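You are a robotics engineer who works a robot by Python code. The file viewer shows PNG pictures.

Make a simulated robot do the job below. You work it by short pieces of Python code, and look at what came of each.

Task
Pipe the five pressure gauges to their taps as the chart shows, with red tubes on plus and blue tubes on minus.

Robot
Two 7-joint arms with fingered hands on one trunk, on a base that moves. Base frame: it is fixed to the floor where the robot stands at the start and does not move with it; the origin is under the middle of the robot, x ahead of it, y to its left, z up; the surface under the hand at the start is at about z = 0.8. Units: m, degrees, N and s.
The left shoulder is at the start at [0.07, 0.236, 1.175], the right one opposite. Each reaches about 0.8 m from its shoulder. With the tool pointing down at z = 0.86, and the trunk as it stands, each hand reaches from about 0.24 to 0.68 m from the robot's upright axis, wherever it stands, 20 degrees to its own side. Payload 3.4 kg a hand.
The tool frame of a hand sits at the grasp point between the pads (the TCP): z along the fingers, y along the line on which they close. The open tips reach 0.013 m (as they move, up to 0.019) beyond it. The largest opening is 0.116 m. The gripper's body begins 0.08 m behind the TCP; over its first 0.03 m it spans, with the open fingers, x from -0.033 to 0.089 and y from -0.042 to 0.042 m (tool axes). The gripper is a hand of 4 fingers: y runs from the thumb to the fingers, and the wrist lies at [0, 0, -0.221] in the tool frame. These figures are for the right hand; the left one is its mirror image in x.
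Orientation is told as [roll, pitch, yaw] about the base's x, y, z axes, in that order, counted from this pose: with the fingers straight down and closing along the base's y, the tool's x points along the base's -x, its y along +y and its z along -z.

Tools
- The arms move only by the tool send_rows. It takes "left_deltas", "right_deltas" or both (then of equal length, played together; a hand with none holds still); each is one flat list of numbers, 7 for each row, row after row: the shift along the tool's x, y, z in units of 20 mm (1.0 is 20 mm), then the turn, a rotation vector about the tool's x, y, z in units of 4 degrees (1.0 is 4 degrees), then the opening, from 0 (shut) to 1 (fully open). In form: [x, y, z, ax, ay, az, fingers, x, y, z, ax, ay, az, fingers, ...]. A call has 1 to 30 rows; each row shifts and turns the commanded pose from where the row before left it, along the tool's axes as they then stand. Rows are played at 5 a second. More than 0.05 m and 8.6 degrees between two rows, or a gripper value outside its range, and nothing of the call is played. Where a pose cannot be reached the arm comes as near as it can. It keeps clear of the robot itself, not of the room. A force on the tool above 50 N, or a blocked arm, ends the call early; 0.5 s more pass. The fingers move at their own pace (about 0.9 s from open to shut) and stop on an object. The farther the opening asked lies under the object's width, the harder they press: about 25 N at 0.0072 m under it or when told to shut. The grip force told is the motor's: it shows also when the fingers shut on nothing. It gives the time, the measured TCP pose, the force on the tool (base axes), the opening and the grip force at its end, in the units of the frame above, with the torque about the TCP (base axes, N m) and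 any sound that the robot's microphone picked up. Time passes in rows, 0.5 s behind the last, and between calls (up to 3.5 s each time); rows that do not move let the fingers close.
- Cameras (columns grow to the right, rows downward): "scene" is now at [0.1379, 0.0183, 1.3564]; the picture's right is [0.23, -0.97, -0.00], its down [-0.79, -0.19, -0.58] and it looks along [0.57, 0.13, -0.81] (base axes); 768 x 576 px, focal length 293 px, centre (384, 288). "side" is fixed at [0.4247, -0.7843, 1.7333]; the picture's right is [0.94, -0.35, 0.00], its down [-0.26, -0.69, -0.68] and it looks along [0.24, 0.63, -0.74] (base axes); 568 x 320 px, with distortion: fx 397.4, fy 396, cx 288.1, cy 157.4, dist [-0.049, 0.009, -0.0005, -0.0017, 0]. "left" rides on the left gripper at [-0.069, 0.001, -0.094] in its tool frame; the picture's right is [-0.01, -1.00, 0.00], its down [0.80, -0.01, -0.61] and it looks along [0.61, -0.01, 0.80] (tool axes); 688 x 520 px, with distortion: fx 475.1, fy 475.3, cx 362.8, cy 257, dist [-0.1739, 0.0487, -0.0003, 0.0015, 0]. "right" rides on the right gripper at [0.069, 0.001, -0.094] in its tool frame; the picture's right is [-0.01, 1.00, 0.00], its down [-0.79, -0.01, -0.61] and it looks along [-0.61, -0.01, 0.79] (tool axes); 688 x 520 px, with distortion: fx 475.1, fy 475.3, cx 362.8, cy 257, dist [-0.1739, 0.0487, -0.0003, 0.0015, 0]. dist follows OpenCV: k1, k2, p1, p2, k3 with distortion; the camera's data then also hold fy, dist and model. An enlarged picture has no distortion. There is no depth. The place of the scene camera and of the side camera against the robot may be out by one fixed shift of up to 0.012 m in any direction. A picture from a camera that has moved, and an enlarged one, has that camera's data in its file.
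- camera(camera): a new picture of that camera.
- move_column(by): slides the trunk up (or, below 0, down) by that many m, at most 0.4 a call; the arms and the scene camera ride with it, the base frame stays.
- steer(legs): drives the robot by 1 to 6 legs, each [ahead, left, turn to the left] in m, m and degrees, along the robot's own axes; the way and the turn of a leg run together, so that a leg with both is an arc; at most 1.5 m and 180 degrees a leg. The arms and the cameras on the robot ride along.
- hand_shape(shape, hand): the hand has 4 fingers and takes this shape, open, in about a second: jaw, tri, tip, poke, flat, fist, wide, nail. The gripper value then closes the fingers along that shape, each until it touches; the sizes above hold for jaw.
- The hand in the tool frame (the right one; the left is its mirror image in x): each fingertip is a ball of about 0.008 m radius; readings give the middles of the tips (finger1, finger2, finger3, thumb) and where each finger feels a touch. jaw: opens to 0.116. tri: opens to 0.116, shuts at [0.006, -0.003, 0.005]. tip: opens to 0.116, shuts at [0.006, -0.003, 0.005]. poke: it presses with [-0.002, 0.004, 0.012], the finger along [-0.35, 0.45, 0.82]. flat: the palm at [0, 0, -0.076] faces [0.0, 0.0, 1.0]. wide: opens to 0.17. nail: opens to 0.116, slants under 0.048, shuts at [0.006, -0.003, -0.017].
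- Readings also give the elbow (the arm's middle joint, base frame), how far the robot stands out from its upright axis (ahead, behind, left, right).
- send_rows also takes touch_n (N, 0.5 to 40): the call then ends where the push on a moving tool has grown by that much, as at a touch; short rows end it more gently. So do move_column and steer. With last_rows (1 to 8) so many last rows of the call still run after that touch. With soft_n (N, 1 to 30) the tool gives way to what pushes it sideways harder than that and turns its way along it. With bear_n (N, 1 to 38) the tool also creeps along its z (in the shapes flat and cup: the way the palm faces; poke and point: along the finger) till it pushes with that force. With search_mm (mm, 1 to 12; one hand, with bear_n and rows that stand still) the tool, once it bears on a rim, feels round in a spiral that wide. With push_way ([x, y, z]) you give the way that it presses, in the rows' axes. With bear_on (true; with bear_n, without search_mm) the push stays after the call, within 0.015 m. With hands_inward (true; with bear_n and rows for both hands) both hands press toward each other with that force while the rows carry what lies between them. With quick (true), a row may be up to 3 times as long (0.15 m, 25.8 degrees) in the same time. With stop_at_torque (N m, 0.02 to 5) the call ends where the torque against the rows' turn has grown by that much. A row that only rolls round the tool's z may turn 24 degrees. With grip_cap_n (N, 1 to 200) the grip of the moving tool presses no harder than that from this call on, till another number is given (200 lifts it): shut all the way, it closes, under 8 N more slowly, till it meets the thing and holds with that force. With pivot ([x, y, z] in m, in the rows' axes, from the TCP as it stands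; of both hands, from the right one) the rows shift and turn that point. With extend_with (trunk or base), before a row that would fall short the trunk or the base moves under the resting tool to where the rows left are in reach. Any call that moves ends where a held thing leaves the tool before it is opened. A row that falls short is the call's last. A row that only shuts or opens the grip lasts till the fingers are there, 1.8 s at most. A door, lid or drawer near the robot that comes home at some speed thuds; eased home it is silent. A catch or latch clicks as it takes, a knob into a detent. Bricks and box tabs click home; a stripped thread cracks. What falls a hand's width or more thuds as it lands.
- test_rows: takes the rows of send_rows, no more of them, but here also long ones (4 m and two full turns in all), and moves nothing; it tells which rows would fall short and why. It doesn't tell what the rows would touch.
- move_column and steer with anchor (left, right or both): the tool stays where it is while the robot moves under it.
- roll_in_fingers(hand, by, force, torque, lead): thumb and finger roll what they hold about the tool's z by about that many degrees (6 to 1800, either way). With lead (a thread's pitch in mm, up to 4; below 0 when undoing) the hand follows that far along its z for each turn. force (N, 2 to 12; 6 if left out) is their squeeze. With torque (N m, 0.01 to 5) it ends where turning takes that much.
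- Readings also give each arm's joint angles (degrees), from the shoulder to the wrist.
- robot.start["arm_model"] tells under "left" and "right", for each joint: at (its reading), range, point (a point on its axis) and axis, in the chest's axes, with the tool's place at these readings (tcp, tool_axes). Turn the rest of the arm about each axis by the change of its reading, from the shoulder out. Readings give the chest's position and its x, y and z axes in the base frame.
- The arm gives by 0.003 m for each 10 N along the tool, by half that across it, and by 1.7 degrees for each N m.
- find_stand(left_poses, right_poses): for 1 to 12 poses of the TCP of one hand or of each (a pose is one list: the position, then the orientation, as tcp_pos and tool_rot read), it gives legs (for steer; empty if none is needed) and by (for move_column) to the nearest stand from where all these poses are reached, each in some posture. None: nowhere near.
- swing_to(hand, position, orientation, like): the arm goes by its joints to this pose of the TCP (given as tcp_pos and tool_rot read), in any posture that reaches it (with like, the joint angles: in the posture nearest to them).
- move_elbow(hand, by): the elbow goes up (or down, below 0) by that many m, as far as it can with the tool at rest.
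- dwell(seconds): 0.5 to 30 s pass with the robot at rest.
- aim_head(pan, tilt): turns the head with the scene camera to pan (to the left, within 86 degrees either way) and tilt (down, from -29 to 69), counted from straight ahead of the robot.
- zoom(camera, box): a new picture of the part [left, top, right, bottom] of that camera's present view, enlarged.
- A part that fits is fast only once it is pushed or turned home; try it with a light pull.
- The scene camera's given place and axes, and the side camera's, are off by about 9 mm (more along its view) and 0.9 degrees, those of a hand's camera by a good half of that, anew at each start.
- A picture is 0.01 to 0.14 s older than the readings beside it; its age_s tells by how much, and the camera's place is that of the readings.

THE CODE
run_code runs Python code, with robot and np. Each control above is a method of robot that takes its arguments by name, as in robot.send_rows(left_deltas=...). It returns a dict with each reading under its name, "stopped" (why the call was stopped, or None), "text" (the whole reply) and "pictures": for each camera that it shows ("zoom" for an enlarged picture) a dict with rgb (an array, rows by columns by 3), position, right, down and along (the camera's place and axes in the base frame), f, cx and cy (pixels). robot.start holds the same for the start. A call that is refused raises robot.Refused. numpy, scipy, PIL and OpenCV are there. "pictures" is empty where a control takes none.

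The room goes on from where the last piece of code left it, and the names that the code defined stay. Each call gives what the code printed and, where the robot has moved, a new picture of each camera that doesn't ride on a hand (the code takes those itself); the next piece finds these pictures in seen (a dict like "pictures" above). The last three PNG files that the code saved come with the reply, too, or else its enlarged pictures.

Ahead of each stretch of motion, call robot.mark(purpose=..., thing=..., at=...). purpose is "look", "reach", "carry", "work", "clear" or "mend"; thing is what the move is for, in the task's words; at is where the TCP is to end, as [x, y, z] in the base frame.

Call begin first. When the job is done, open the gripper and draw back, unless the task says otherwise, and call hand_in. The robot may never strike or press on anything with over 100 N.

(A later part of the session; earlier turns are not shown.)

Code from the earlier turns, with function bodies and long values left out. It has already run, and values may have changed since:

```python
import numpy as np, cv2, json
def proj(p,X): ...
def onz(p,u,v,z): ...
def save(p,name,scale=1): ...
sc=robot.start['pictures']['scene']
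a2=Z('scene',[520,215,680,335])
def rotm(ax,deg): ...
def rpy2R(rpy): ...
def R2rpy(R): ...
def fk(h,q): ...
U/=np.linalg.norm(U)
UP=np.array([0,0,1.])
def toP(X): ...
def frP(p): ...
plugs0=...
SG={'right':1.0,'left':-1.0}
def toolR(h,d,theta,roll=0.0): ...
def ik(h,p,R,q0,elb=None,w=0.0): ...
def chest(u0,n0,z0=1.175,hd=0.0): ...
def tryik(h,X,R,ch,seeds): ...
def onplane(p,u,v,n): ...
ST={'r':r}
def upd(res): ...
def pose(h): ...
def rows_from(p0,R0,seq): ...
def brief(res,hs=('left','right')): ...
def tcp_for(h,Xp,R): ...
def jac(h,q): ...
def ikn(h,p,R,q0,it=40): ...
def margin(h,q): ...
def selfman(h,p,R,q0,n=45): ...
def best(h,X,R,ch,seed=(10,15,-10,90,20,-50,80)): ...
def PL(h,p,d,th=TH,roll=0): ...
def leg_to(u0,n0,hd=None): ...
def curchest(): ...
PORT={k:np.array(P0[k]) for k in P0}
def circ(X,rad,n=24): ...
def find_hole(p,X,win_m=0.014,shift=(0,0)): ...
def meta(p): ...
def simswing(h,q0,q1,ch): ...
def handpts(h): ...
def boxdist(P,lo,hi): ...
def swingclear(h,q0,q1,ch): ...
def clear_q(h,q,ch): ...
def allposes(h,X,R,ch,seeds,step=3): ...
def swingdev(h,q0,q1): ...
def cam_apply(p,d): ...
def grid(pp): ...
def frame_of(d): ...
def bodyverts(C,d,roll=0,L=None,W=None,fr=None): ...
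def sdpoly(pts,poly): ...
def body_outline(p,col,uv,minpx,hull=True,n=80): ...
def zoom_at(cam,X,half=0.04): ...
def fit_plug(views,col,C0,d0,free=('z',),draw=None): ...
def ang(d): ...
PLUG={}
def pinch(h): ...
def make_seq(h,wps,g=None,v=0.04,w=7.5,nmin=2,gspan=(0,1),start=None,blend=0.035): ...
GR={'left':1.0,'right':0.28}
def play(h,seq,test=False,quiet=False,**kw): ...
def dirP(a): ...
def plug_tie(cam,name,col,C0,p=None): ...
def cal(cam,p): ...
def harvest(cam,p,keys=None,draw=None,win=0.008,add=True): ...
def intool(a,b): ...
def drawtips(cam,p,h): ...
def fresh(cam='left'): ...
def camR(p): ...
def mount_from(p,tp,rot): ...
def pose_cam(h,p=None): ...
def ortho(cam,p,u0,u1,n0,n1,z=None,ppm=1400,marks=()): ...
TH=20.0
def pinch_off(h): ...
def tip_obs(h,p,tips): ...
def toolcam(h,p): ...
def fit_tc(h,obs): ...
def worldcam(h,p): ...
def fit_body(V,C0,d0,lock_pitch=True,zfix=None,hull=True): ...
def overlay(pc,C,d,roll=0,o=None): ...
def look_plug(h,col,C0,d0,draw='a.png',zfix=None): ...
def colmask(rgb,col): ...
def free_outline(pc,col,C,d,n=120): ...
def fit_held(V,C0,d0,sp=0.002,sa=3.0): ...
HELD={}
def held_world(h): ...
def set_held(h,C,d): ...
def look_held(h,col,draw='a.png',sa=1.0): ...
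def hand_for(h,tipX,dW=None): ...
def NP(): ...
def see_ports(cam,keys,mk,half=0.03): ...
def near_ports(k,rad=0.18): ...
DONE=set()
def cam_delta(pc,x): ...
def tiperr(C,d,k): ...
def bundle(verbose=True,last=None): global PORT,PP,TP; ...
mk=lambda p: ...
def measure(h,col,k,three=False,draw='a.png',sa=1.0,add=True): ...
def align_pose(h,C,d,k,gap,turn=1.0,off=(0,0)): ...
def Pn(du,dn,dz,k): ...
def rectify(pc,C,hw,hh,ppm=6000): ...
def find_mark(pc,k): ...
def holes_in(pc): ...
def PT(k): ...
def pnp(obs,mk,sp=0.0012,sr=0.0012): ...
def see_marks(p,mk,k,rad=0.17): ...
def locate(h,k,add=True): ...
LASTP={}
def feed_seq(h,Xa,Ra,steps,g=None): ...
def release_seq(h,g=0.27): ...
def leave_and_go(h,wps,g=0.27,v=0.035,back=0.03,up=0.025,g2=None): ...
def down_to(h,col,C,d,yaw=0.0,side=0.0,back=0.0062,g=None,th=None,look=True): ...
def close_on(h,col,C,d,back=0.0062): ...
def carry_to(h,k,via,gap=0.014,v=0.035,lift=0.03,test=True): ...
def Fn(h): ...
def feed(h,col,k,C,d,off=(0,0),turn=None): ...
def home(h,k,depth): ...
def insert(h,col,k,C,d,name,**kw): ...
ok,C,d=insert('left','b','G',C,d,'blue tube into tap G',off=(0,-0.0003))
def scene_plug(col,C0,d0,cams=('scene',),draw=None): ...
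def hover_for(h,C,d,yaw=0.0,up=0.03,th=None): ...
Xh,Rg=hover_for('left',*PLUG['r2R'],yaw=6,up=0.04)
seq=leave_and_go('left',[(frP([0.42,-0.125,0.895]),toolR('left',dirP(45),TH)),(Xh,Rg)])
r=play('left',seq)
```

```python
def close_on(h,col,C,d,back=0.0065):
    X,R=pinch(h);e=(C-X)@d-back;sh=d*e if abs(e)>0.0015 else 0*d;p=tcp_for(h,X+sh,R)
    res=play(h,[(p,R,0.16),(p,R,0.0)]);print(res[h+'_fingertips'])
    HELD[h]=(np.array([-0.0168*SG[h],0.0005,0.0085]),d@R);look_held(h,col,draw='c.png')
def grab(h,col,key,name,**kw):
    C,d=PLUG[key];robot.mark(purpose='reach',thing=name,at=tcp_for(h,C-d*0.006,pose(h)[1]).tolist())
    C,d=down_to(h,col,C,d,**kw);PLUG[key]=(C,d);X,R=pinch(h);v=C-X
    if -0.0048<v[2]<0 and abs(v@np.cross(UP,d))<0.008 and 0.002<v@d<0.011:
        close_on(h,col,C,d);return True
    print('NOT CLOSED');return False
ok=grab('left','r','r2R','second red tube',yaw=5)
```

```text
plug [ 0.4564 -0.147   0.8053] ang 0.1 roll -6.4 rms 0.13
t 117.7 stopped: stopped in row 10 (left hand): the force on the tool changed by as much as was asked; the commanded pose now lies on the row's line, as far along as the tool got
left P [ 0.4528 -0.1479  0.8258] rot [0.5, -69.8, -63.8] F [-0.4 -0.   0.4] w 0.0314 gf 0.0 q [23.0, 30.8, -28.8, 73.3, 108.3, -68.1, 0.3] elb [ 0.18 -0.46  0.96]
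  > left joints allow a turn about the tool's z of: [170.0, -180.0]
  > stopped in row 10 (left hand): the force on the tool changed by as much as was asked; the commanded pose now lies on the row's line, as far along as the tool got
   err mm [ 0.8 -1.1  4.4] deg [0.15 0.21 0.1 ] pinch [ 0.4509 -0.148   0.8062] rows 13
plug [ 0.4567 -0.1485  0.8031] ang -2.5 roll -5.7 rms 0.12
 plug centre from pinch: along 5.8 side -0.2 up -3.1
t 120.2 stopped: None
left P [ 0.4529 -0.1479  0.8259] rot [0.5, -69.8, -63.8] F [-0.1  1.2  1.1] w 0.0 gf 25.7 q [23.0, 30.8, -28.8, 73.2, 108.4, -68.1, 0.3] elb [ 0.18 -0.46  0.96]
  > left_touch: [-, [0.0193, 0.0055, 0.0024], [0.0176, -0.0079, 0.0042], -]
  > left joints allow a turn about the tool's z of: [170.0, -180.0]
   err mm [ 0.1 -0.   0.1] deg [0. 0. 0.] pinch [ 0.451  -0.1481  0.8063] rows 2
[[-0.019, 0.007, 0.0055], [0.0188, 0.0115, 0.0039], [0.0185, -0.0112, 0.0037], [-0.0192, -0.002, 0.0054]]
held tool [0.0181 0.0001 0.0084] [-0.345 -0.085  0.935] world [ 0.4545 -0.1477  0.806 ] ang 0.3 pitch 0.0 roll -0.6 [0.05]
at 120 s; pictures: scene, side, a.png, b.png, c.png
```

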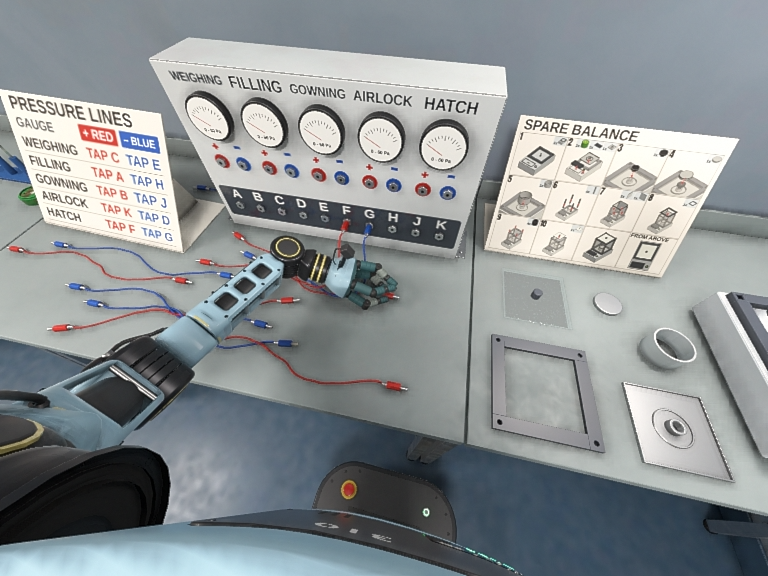

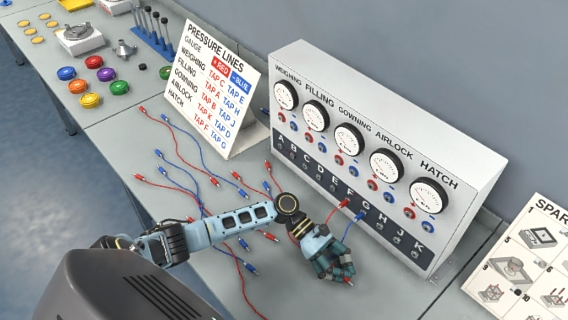

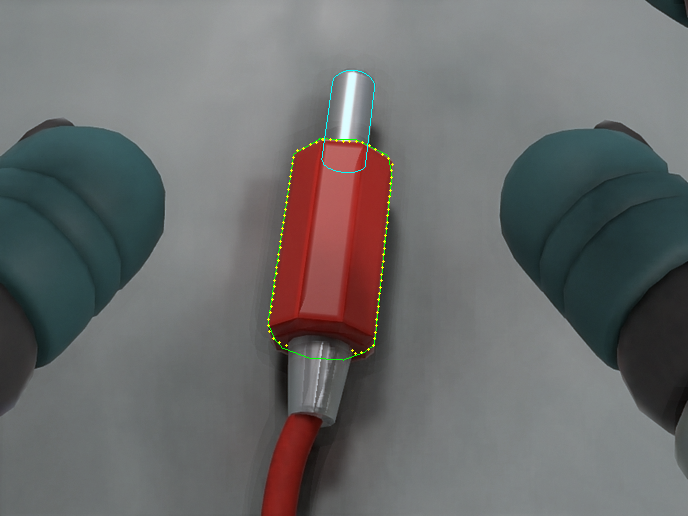

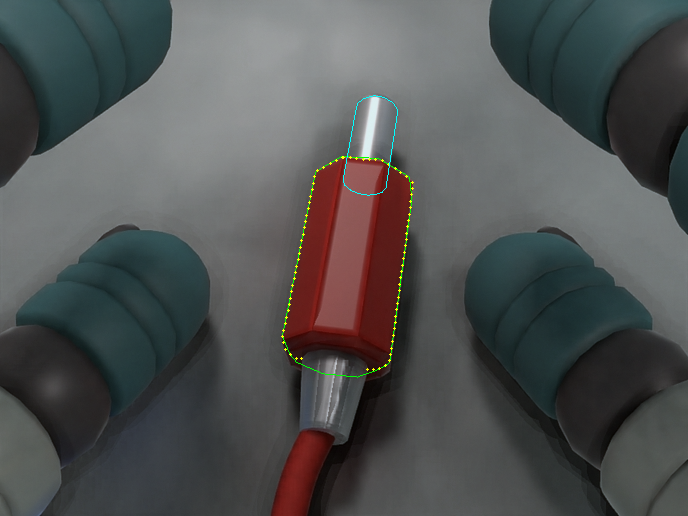

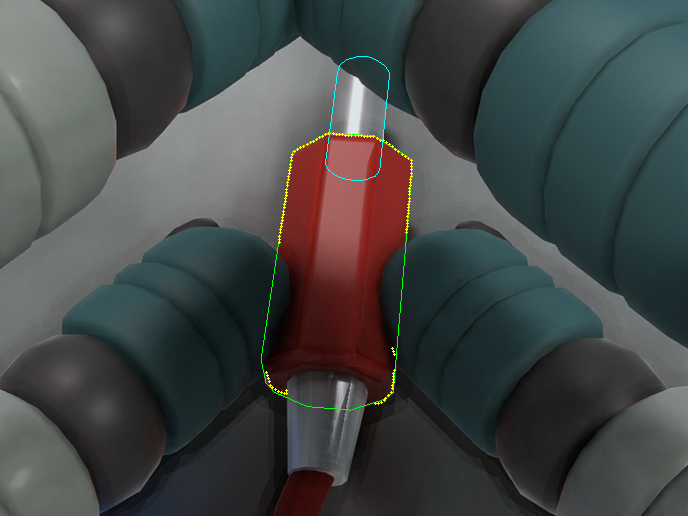

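```python
seq,ok=carry_to('left','K',[(frP([0.51,-0.125,0.875]),toolR('left',dirP(50),TH))],lift=0.025)
if ok:
    robot.mark(purpose='carry',thing='red tube to tap K',at=seq[-1][0].tolist())
    r=play('left',seq);print(r['left_fingertips']);C,d=measure('left','r','K',three=True);save(LASTP['left'],'b.png')
else: print(play('left',seq,test=True))
```

```text
14 every row is in reach
t 124.2 stopped: None
left P [ 0.5442 -0.0478  0.8952] rot [-1.1, -69.4, 24.7] F [-0.  -0.9  0.1] w 0.0 gf 25.1 q [42.8, 13.2, -71.8, 89.4, 156.5, 73.0, -9.0] elb [ 0.27 -0.39  0.98]
  > left_touch: [-, [0.0195, 0.0058, 0.0027], [0.0193, -0.0066, 0.0032], -]
  > left joints allow a turn about the tool's z of: [170.0, -140.0]
   err mm [0.2 1.5 0.5] deg [-0.34 -0.4  -0.09] pinch [ 0.5444 -0.0498  0.8757] rows 14
[[-0.019, 0.007, 0.0055], [0.0191, 0.0098, 0.0036], [0.0186, -0.0108, 0.0033], [-0.0192, -0.002, 0.0054]]
 hand pnp [-0. -0. -0.] [-0.1  -0.07 -0.27] {'H': 0.07, 'J': 0.16, 'mJ': 0.04, 'mK': 0.16}
 hand view: tip [  0.52 -11.85   1.28] [-0.31 -0.49] roll 0.5 [0.08]
 all views: tip [  0.22 -12.28   1.5 ] [-1.   -1.74] roll 2.2 [0.07, 0.41, 0.7]
 held [ 0.0166 -0.0004  0.0082] [-0.323 -0.015  0.946]
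at 124 s; pictures: scene, side, a.png, b.png
```

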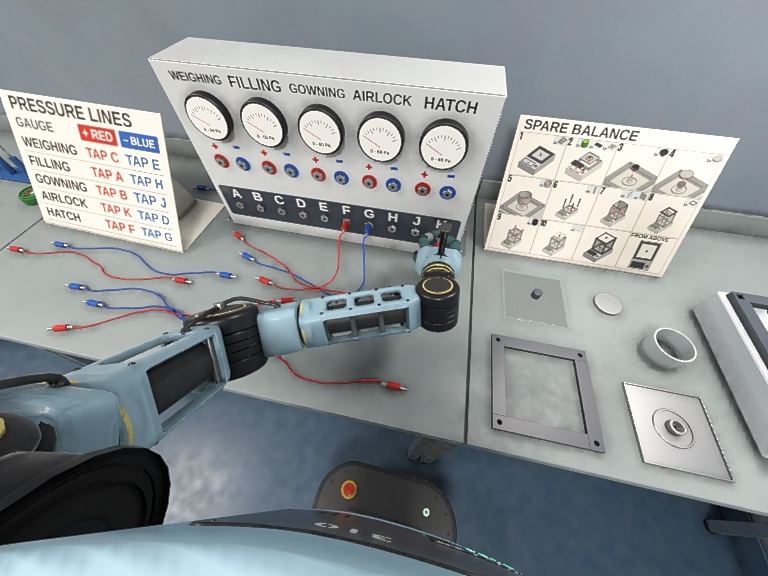

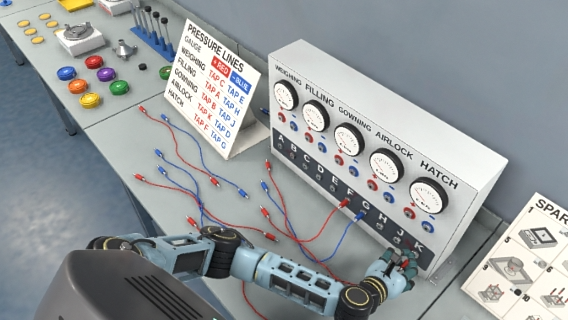

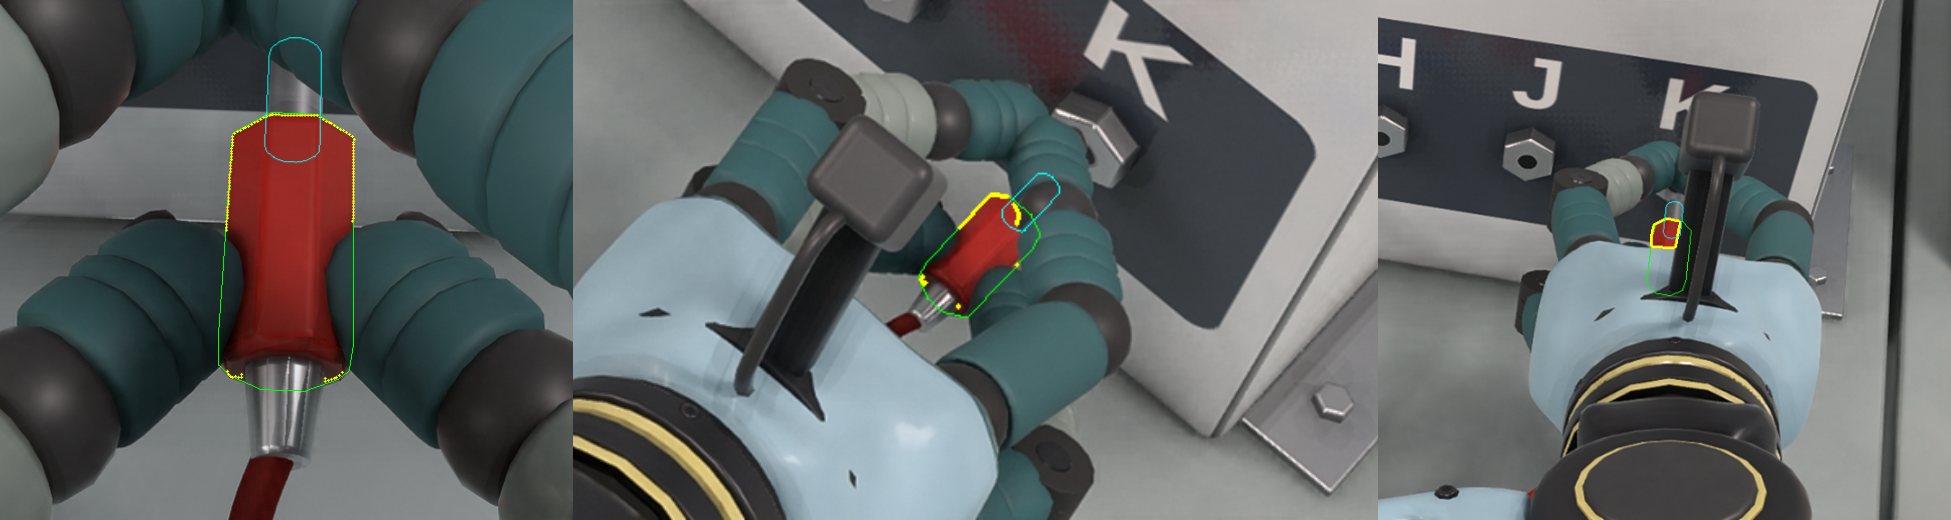

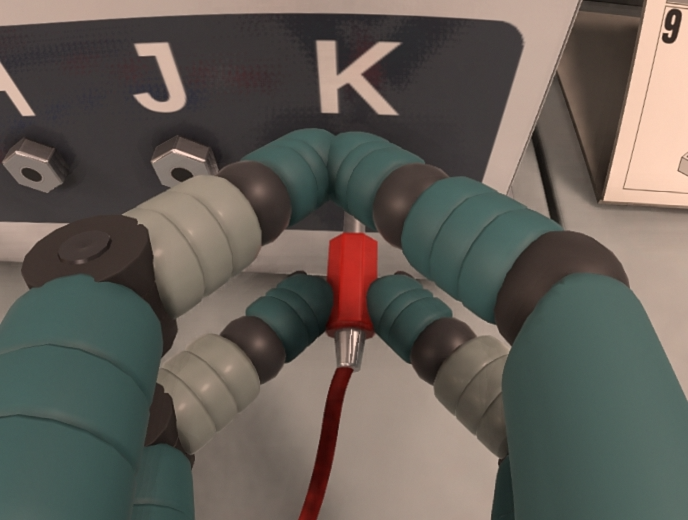

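```python
ok,C,d=insert('left','r','K',C,d,'red tube into tap K',turn=0.5)
```

```text
t 126.0 stopped: None
left P [ 0.5432 -0.0328  0.8944] rot [-0.2, -70.3, 23.6] F [-0.3 -2.6 -1.1] w 0.0 gf 25.1 q [35.8, 8.9, -61.6, 85.5, 149.6, 66.2, -15.9] elb [ 0.29 -0.41  0.96]
  > left_touch: [-, [0.0186, 0.0058, 0.0037], [0.019, -0.0069, 0.0029], -]
  > left joints allow a turn about the tool's z of: [170.0, -100.0]
   err mm [-0.4 -1.2  1.1] deg [0.02 0.34 0.25] pinch [ 0.5432 -0.0345  0.8748] rows 7
 hand pnp [0.   0.01 0.01] [ 0.49 -0.38  0.89] {'H': 0.02, 'mJ': 0.04}
 hand view: tip [ 0.    3.59 -0.41] [-0.67 -2.47] roll 0.8 [0.12]
 held [ 0.0167 -0.0004  0.0079] [-0.296 -0.016  0.955]
t 127.7 stopped: None
left P [ 0.5436 -0.0229  0.8938] rot [-0.2, -70.2, 23.4] F [ -0.8 -10.1   0.8] w 0.0 gf 25.2 q [36.9, 7.9, -60.9, 82.7, 150.4, 64.5, -16.1] elb [ 0.3  -0.41  0.97]
  > left_touch: [-, [0.0181, 0.006, 0.0031], [0.0186, -0.0075, 0.003], -]
  > left joints allow a turn about the tool's z of: [170.0, -100.0]
  > heard: snap
   err mm [ 0.5 -3.2 -0.6] deg [-0.1 -0.  -0.2] pinch [ 0.5437 -0.0246  0.8742] rows 6
t 128.6 stopped: None
left P [ 0.5432 -0.025   0.8943] rot [-0.5, -70.7, 23.7] F [-0.2  4.5  1.3] w 0.0 gf 24.6 q [36.3, 8.4, -61.1, 83.7, 149.5, 64.9, -15.7] elb [ 0.3  -0.41  0.96]
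  > left_touch: [-, [0.0187, 0.0056, 0.0029], [0.0192, -0.0064, 0.0034], -]
  > left joints allow a turn about the tool's z of: [170.0, -100.0]
   err mm [-0.4  5.6  0.5] deg [ 0.5  -0.08  0.02] pinch [ 0.5433 -0.0265  0.8747] rows 4
 pull 4.5 N, moved -1.9 mm
at 129 s; pictures: scene, side, a.png, c.png
```

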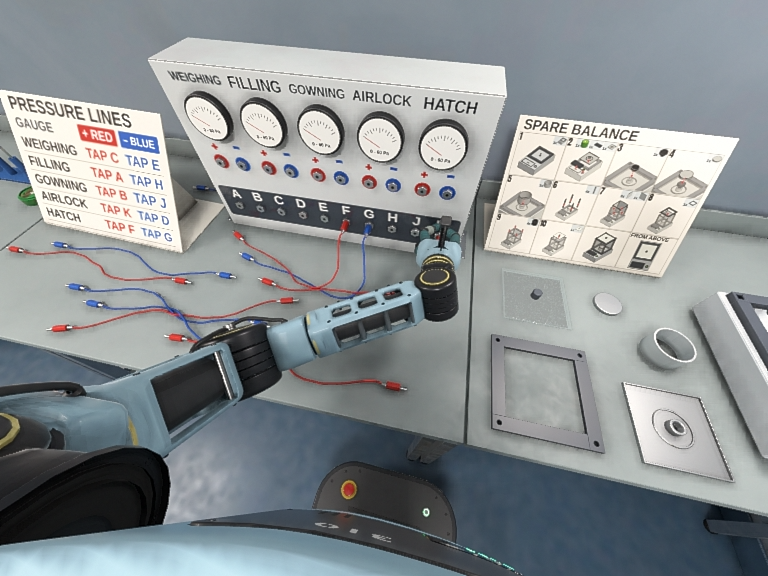

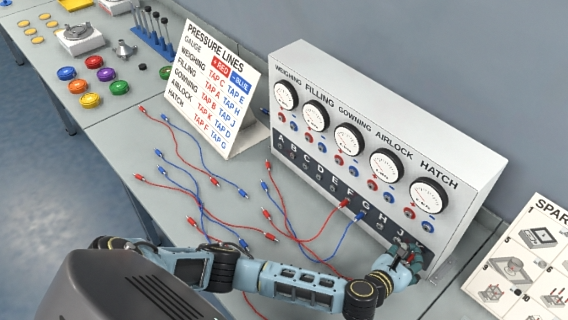

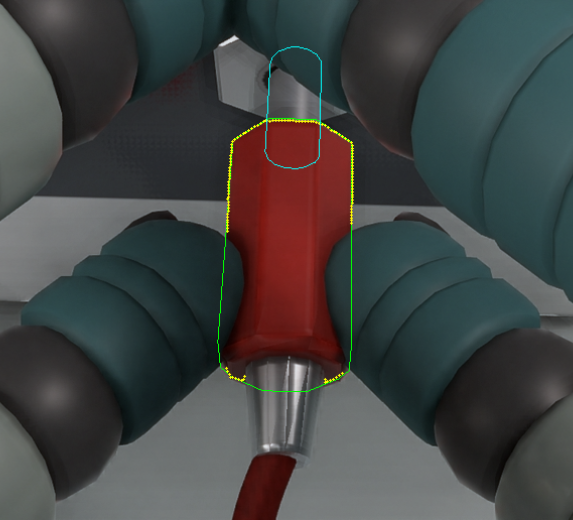

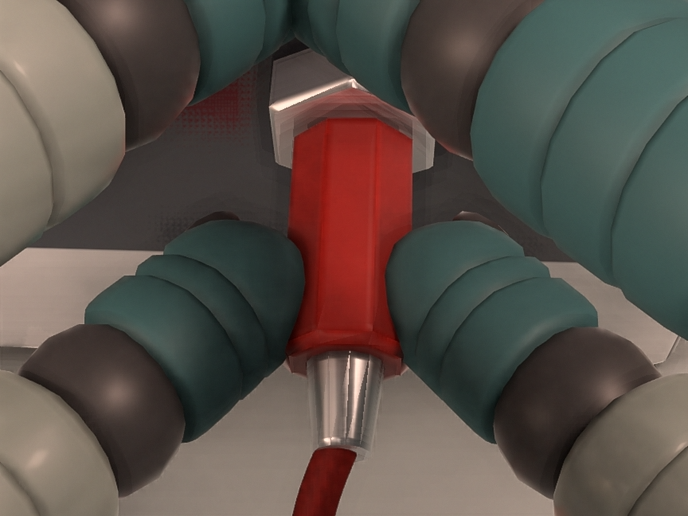

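```python
DONE.add('K')
PLUG['b4R']=(frP([0.213,-0.276,0.8064]),U);PLUG['b3R']=(frP([0.28,-0.307,0.8064]),dirP(8))
for k in ('b4R','b3R'):
    p=cal('scene',a2 if False else sc);PLUG[k]=(onz(p,*plugs0[k],0.8064),PLUG[k][1]);print(k,toP(PLUG[k][0]))
Xh,Rg=hover_for('left',*PLUG['b4R'],yaw=2,up=0.04)
seq=leave_and_go('left',[(frP([0.46,-0.14,0.91]),toolR('left',dirP(50),TH)),(frP([0.30,-0.24,0.89]),toolR('left',dirP(12),TH)),(Xh,Rg)],v=0.04)
print(len(seq),play('left',seq,test=True))
```

```text
b4R [ 0.21085878 -0.2746575   0.8064    ]
b3R [ 0.27817206 -0.30489783  0.8064    ]
19 left hand would fall short: row 8, 9, 10, 11 (row 8: joint 5 at its end (1 is at the shoulder); short by 0.018 m and 6.0 degrees; another posture of the arm reaches the last pose; with extend_with the robot looks for a place from which the rows are in reach)
left fingertips at the last pose, as now bent (base frame): [[0.508, -0.236, 0.882], [0.504, -0.22, 0.848], [0.485, -0.229, 0.848], [0.499, -0.239, 0.883]]
at 129 s; pictures: scene, side
```

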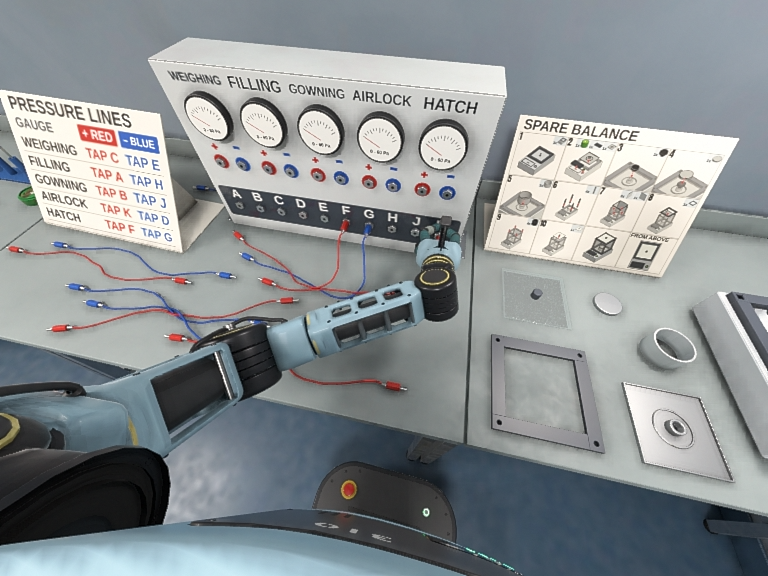

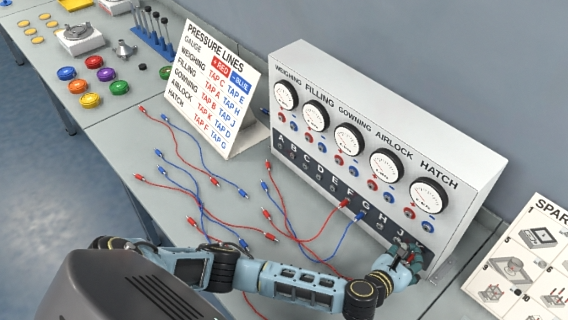

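```python
good=[]
for via in [([0.52,-0.125,0.885],50,20),([0.52,-0.125,0.89],45,10),([0.52,-0.13,0.90],45,5),([0.50,-0.13,0.89],45,12),([0.52,-0.14,0.89],35,10)]:
    seq=leave_and_go('left',[(frP(via[0]),toolR('left',dirP(via[1]),via[2])),(frP([0.42,-0.19,0.885]),toolR('left',dirP(15),15)),(frP([0.28,-0.25,0.875]),toolR('left',dirP(5),TH)),(Xh,Rg)],v=0.04,up=0.018)
    t=play('left',seq,test=True).split('\n')[0];print(via,len(seq),t)
    if t.startswith('every'): good.append(seq)
```

```text
([0.52, -0.125, 0.885], 50, 20) 22 left hand would fall short: row 8 (row 8: joint 5 at its end (1 is at the shoulder); short by 0.004 m and 2.0 degrees; another posture of the arm reaches the last pose; with extend_with the robot looks for a place from which the rows are in reach)
([0.52, -0.125, 0.89], 45, 10) 22 every row is in reach
([0.52, -0.13, 0.9], 45, 5) 22 every row is in reach
([0.5, -0.13, 0.89], 45, 12) 22 every row is in reach
([0.52, -0.14, 0.89], 35, 10) 22 every row is in reach
at 129 s; pictures: scene, side
```

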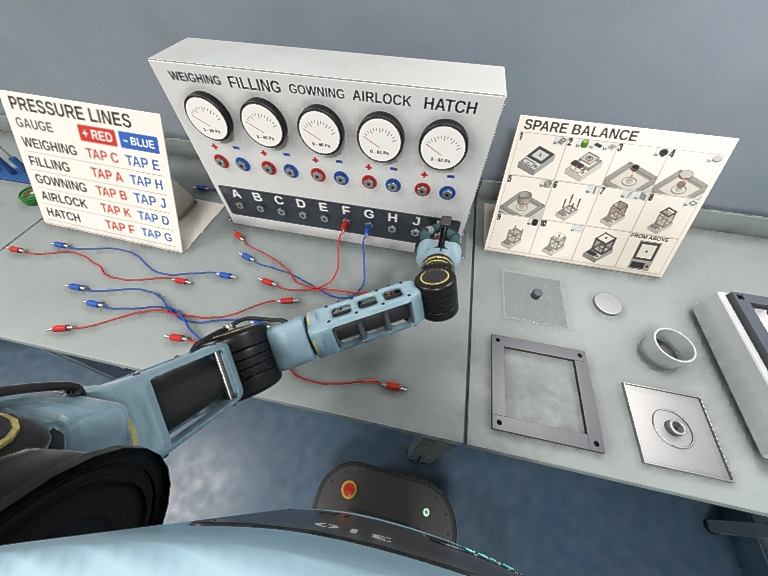

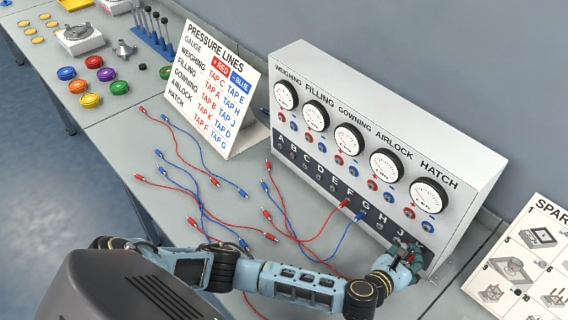

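```python
seq=good[0]
robot.mark(purpose='clear',thing='red tube in tap K',at=seq[6][0].tolist())
r=play('left',seq)
save(robot.camera(camera='left')['pictures']['left'],'a.png')
save(zoom_at('side',frP([0.3,-0.16,0.83]),0.2),'b.png',1.5)
```

```text
t 135.9 stopped: None
left P [ 0.1996 -0.2764  0.8676] rot [-0.4, -69.8, -66.0] F [ 0.   0.1 -0.2] w 0.0322 gf 0.1 q [10.7, 78.0, -40.9, 76.6, 155.4, -82.1, -30.7] elb [ 0.05 -0.54  1.11]
  > left joints allow a turn about the tool's z of: [160.0, -200.0]
   err mm [-0.8 -1.8  0.6] deg [-0.15  0.19  0.2 ] pinch [ 0.1978 -0.2765  0.848 ] rows 22
at 136 s; pictures: scene, side, a.png, b.png
```

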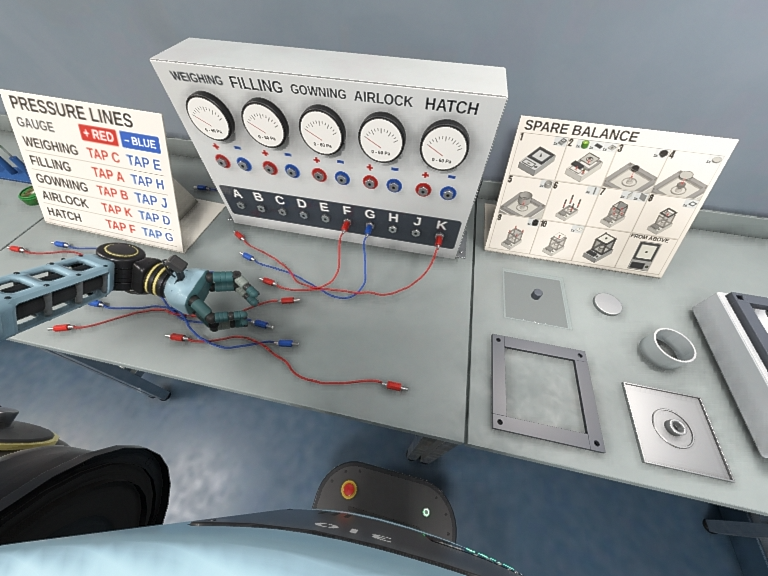

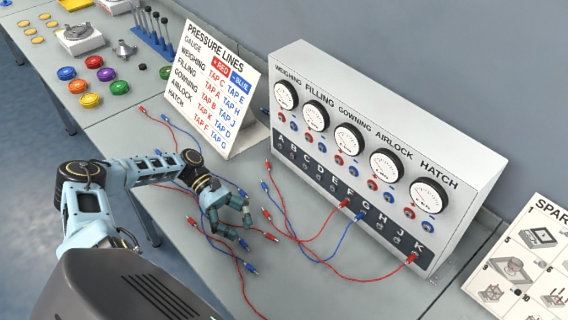

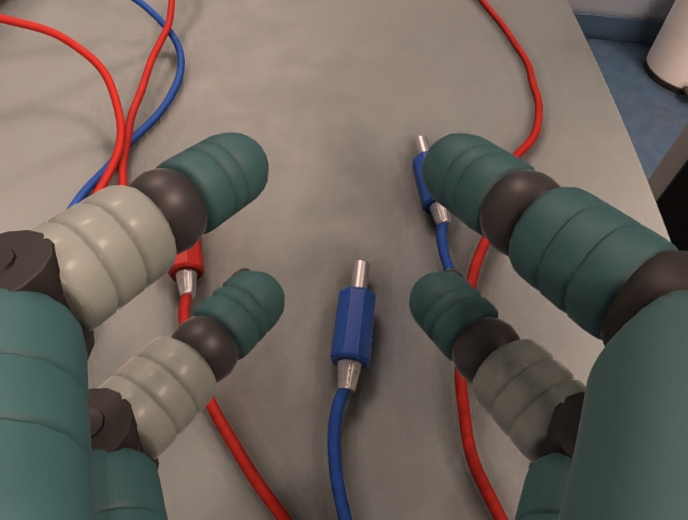

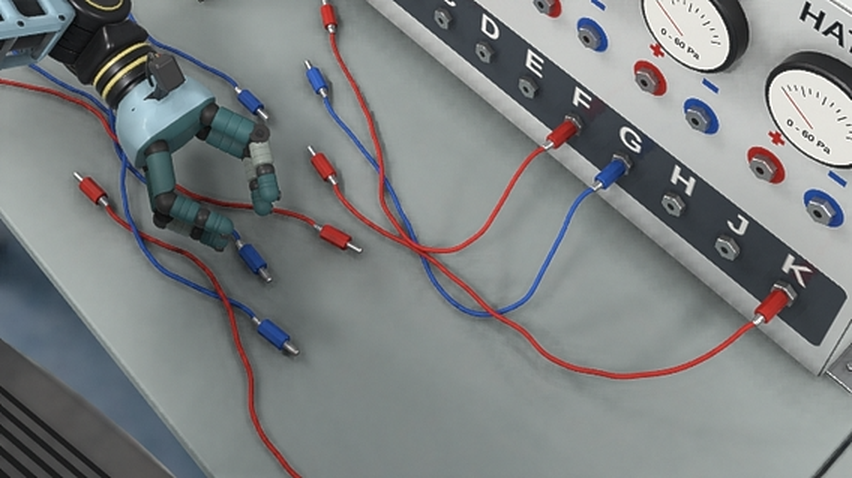

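```python
C,d=PLUG['b4R'];Rg=toolR('left',U,TH)
t=play('left',make_seq('left',[(C-d*0.006-UP*0.004,Rg)],v=0.012),test=True).split('\n')[0];print(t)
if t.startswith('every'): ok=grab('left','b','b4R','blue tube for tap H',yaw=1)
```

```text
every row is in reach
plug [ 0.208  -0.277   0.8088] ang -2.2 roll 24.8 rms 0.59
t 139.4 stopped: stopped in row 12 (left hand): the force on the tool changed by as much as was asked; the commanded pose now lies on the row's line, as far along as the tool got
left P [ 0.2047 -0.277   0.8263] rot [0.0, -70.3, -69.9] F [-0.  -0.1  0.2] w 0.0319 gf 0.1 q [17.3, 68.5, -45.7, 65.9, 148.4, -87.5, -33.5] elb [ 0.06 -0.52  1.07]
  > left joints allow a turn about the tool's z of: [150.0, -210.0]
  > stopped in row 12 (left hand): the force on the tool changed by as much as was asked; the commanded pose now lies on the row's line, as far along as the tool got
   err mm [ 1.1 -0.3  3.1] deg [-0.01 -0.3  -0.12] pinch [ 0.2031 -0.277   0.8067] rows 13
plug [ 0.2065 -0.2779  0.8109] ang 0.5 roll 23.4 rms 0.67
 plug centre from pinch: along 3.4 side -0.9 up 4.2
NOT CLOSED
at 139 s; pictures: scene, side, a.png, b.png
```

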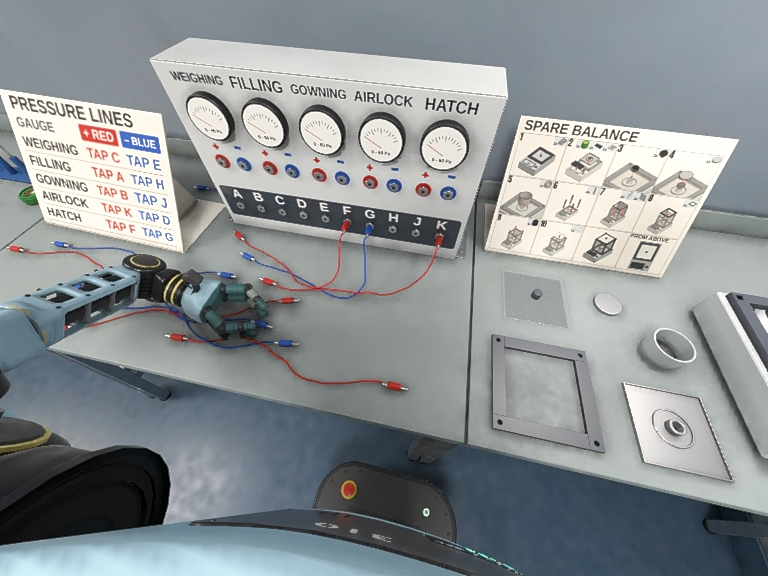

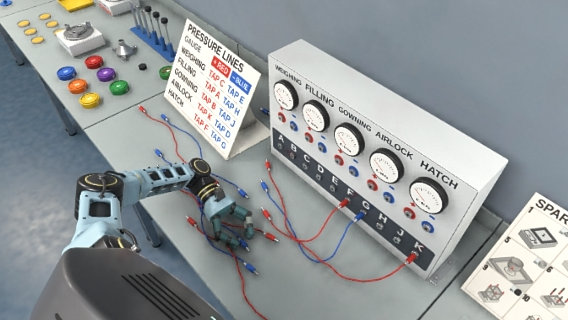

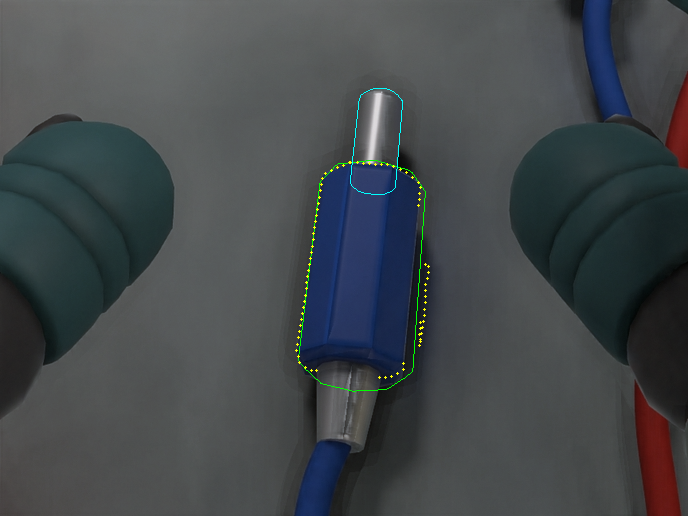

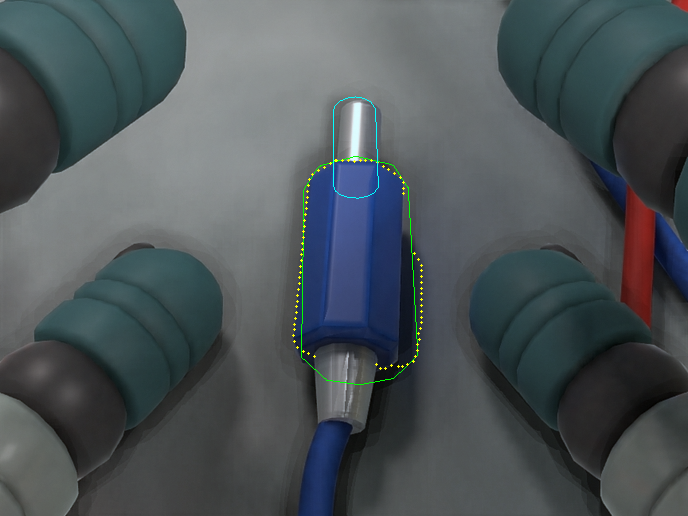

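```python
def colmask(rgb,col):
    g=np.asarray(rgb).astype(float)+2;r_,g_,b_=g[...,0],g[...,1],g[...,2];S=(r_+g_+b_)/3
    if col=='r': return (r_-np.maximum(g_,b_)-3)/S-0.27
    return np.minimum((b_-r_-9)/S-0.25,(b_-g_-8)/S-0.14)
def check_close(h,col,key):
    C,d=look_plug(h,col,*PLUG[key],draw='b.png');PLUG[key]=(C,d);X,R=pinch(h);v=C-X
    print(' plug centre from pinch: along %.1f side %.1f up %.1f'%(v@d*1000,v@np.cross(UP,d)*1000,v[2]*1000))
    if -0.0052<v[2]<0 and abs(v@np.cross(UP,d))<0.008 and 0.002<v@d<0.011: close_on(h,col,C,d);return True
    return False
PLUG['b4R']=(frP([0.2105,-0.277,0.8064]),U)
ok=check_close('left','b','b4R')
```

```text
plug [ 0.2125 -0.277   0.8027] ang -3.1 roll 22.2 rms 0.24
 plug centre from pinch: along 9.5 side 0.5 up -4.1
t 141.5 stopped: None
left P [ 0.2073 -0.2775  0.8265] rot [-0.1, -70.3, -69.9] F [-0.1  0.5  1.3] w 0.0041 gf 25.5 q [17.2, 68.4, -45.7, 66.4, 148.4, -87.1, -33.3] elb [ 0.06 -0.52  1.07]
  > left_touch: [-, [0.019, 0.0056, 0.0045], [0.0189, -0.0077, 0.0049], -]
  > left joints allow a turn about the tool's z of: [150.0, -210.0]
   err mm [-0.4 -0.3  0.2] deg [-0.03  0.   -0.09] pinch [ 0.2056 -0.2775  0.8069] rows 2
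[[-0.0192, 0.0036, 0.0034], [0.0189, 0.0101, 0.0039], [0.0189, -0.0114, 0.0038], [-0.0193, -0.005, 0.003]]
held tool [ 0.0183 -0.0002  0.0081] [-0.335 -0.01   0.942] world [ 0.2087 -0.2777  0.8065] ang -2.0 pitch -0.1 roll 0.3 [0.05]
at 141 s; pictures: scene, side, b.png, c.png
```

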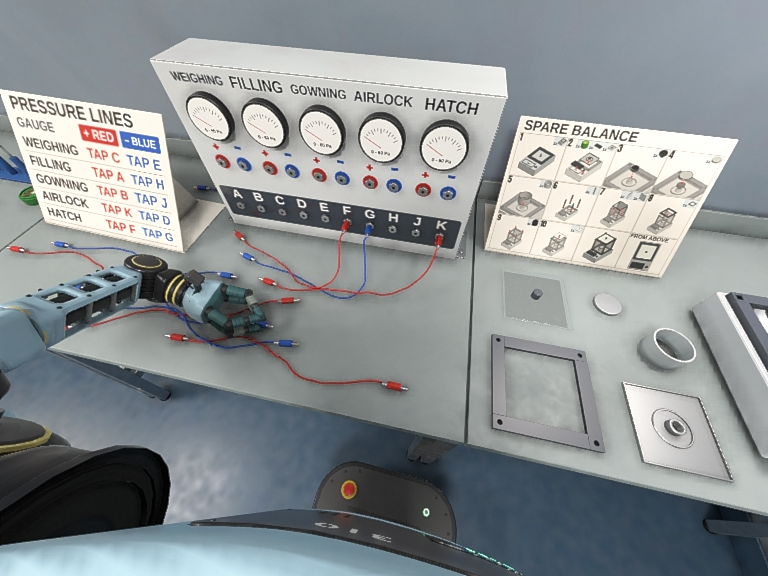

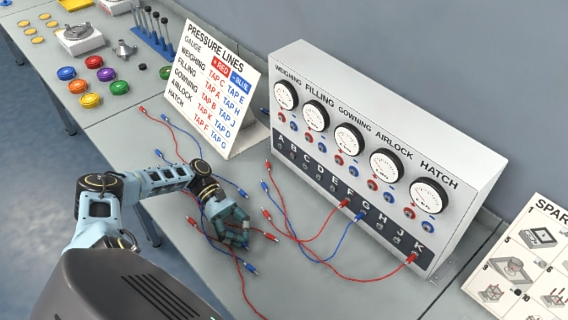

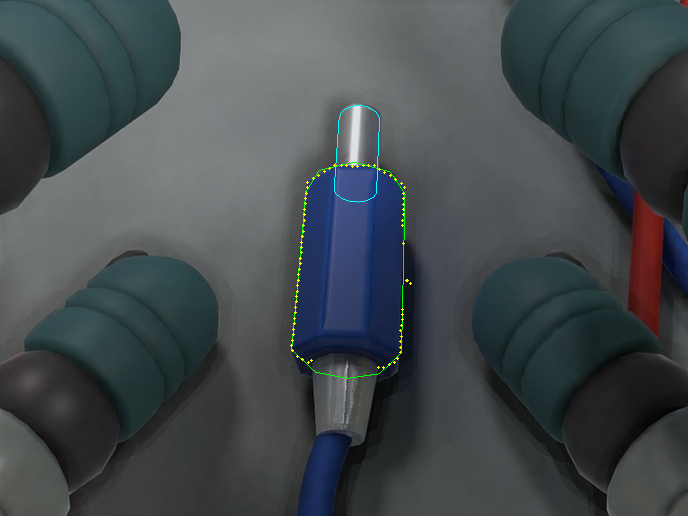

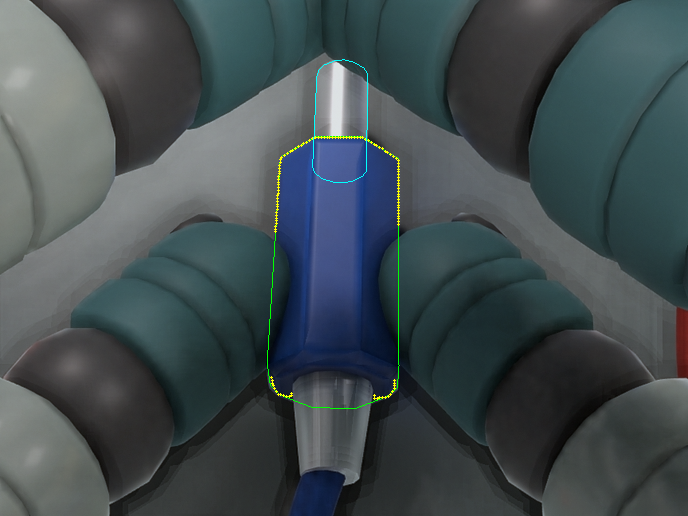

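```python
def look_plug(h,col,C0,d0,draw='a.png',zfix=None):
    p=zoom_at(h,C0,0.032);pc=worldcam(h,p);s=pc['f']/((C0-pc['position'])@pc['along']);o=body_outline(pc,col,proj(pc,C0),0.008*s)
    C1=onz(pc,*o.mean(0),0.8064);C,d,ro,e=fit_body([(pc,o,s)],C1,d0,zfix=0.8064)
    o=free_outline(pc,col,C,d);C,d,ro,e=fit_held([(pc,o,s,1)],C,d,sp=0.003,sa=0.2);d[2]=0;d/=np.linalg.norm(d)
    if draw: save(overlay(pc,C,d,ro,o),draw)
    print('plug',toP(C).round(4),'ang',round(ang(d),1),'roll',round(ro,1),'res',e);return C,d
seq,ok=carry_to('left','H',[(frP([0.36,-0.255,0.86]),toolR('left',dirP(15),TH)),(frP([0.43,-0.16,0.875]),toolR('left',dirP(65),TH))],lift=0.022)
if ok:
    robot.mark(purpose='carry',thing='blue tube to tap H',at=seq[-1][0].tolist())
    r=play('left',seq);print(r['left_fingertips']);C,d=measure('left','b','H',three=True);save(LASTP['left'],'b.png')
else: print(play('left',seq,test=True))
```

```text
17 every row is in reach
t 145.9 stopped: None
left P [ 0.4364 -0.0491  0.8944] rot [0.1, -70.6, 21.9] F [-0.7  0.5  0. ] w 0.0039 gf 25.1 q [28.4, 30.0, -56.0, 103.8, 155.3, 60.8, -17.4] elb [ 0.19 -0.45  0.96]
  > left_touch: [-, [0.0189, 0.006, 0.0038], [0.0192, -0.0068, 0.0035], -]
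  > left joints allow a turn about the tool's z of: [170.0, -140.0]
   err mm [ 2.8  0.8 -0.4] deg [ 0.19  0.04 -0.03] pinch [ 0.4364 -0.0507  0.8748] rows 17
[[-0.0192, 0.0036, 0.0034], [0.0189, 0.0101, 0.0039], [0.0189, -0.0114, 0.0038], [-0.0193, -0.005, 0.003]]
 hand pnp [ 0.   -0.02  0.02] [-1.12 -0.27  0.91] {'J': 0.06, 'mG': 0.06, 'mH': 0.04, 'mJ': 0.12}
 hand view: tip [  1.89 -12.57  -0.15] [1.04 0.23] roll 0.8 [0.05]
 all views: tip [  1.22 -12.68  -0.11] [-0.53 -0.26] roll 5.4 [0.08, 0.19, 0.43]
 held [ 0.0175 -0.0001  0.0075] [-0.328  0.006  0.945]
at 146 s; pictures: scene, side, a.png, b.png
```

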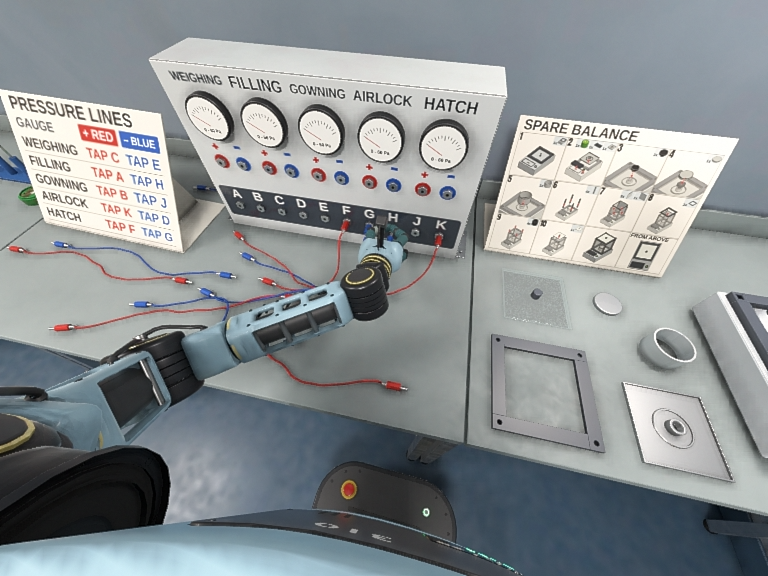

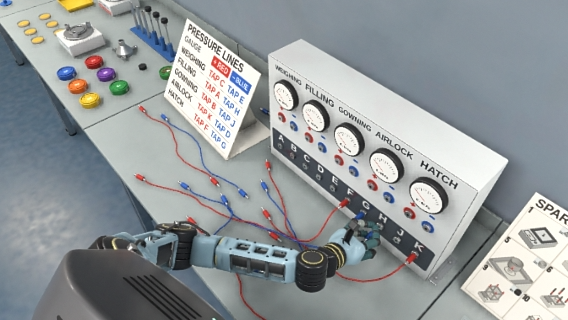

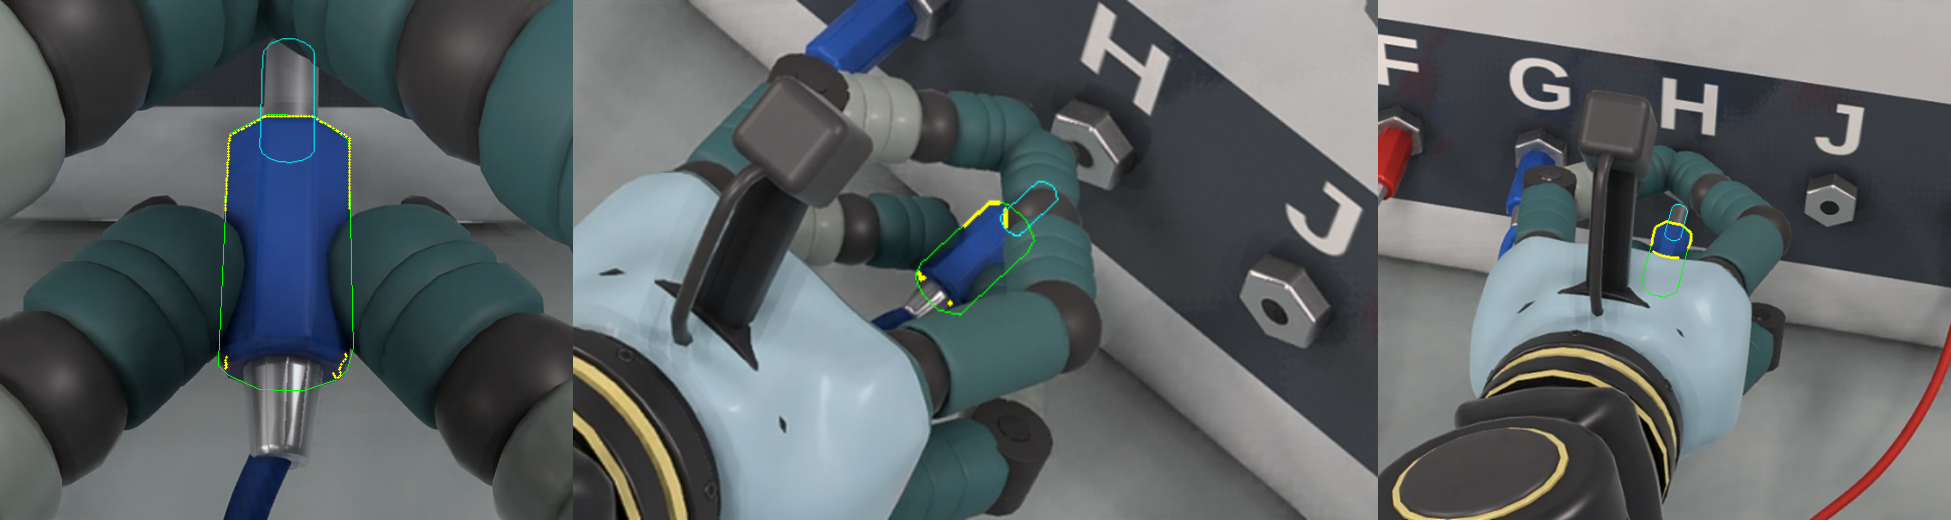

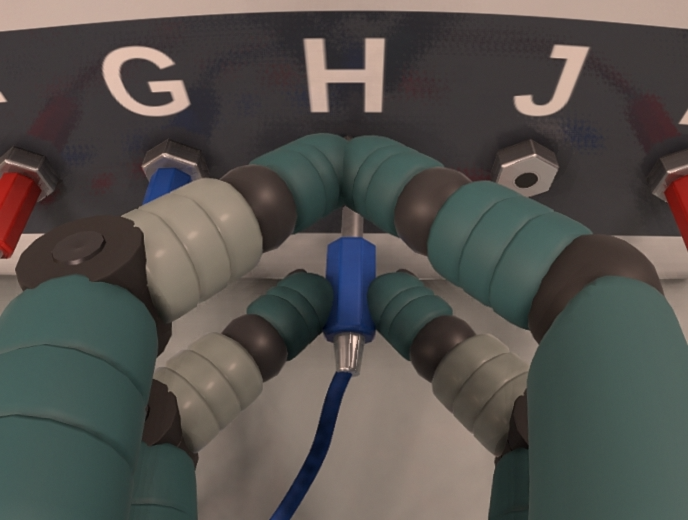

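```python
ok,C,d=insert('left','b','H',C,d,'blue tube into tap H',off=(-0.0005,0))
```

```text
t 147.9 stopped: None
left P [ 0.4324 -0.0344  0.8948] rot [0.2, -70.5, 21.8] F [ 1.5 -3.1 -0.7] w 0.0039 gf 25.0 q [30.1, 29.0, -55.4, 100.3, 156.6, 58.6, -18.0] elb [ 0.2  -0.44  0.97]
  > left_touch: [-, [0.0191, 0.0062, 0.0043], [0.0188, -0.0067, 0.0042], -]
  > left joints allow a turn about the tool's z of: [170.0, -140.0]
   err mm [-2.2 -2.2  0.3] deg [-0.1   0.03 -0.01] pinch [ 0.4324 -0.0361  0.8752] rows 7
 hand pnp [0.   0.   0.01] [ 0.51 -1.04  1.77] {'mG': 0.05, 'mJ': 0.04}
 hand view: tip [ 0.22  3.03 -0.37] [ 2.01 -0.6 ] roll 1.0 [0.11]
 held [ 0.0177 -0.0002  0.0075] [-0.324 -0.038  0.945]
t 149.7 stopped: None
left P [ 0.4337 -0.0239  0.8939] rot [0.1, -70.2, 21.9] F [ -0.1 -10.9   0.3] w 0.0037 gf 25.1 q [31.7, 27.7, -55.1, 97.4, 157.9, 57.3, -18.8] elb [ 0.21 -0.43  0.97]
  > left_touch: [-, [0.019, 0.0057, 0.0038], [0.0191, -0.0077, 0.0045], -]
  > left joints allow a turn about the tool's z of: [170.0, -140.0]
  > heard: snap
   err mm [ 1.3 -3.1 -0.9] deg [-0.3  -0.04  0.01] pinch [ 0.4337 -0.0256  0.8743] rows 7
t 150.6 stopped: None
left P [ 0.4324 -0.0242  0.8945] rot [-0.1, -70.8, 22.0] F [ 2.   3.7 -0.4] w 0.0037 gf 24.6 q [30.9, 28.2, -55.0, 98.5, 156.9, 57.4, -18.3] elb [ 0.2  -0.44  0.97]
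  > left_touch: [-, [0.019, 0.0068, 0.0038], [0.0192, -0.0071, 0.0037], -]
  > left joints allow a turn about the tool's z of: [170.0, -140.0]
   err mm [-1.3  7.7  0.6] deg [ 0.6  -0.06 -0.09] pinch [ 0.4325 -0.0258  0.8749] rows 4
 pull 3.7 N, moved -0.2 mm
at 151 s; pictures: scene, side, a.png, c.png
```

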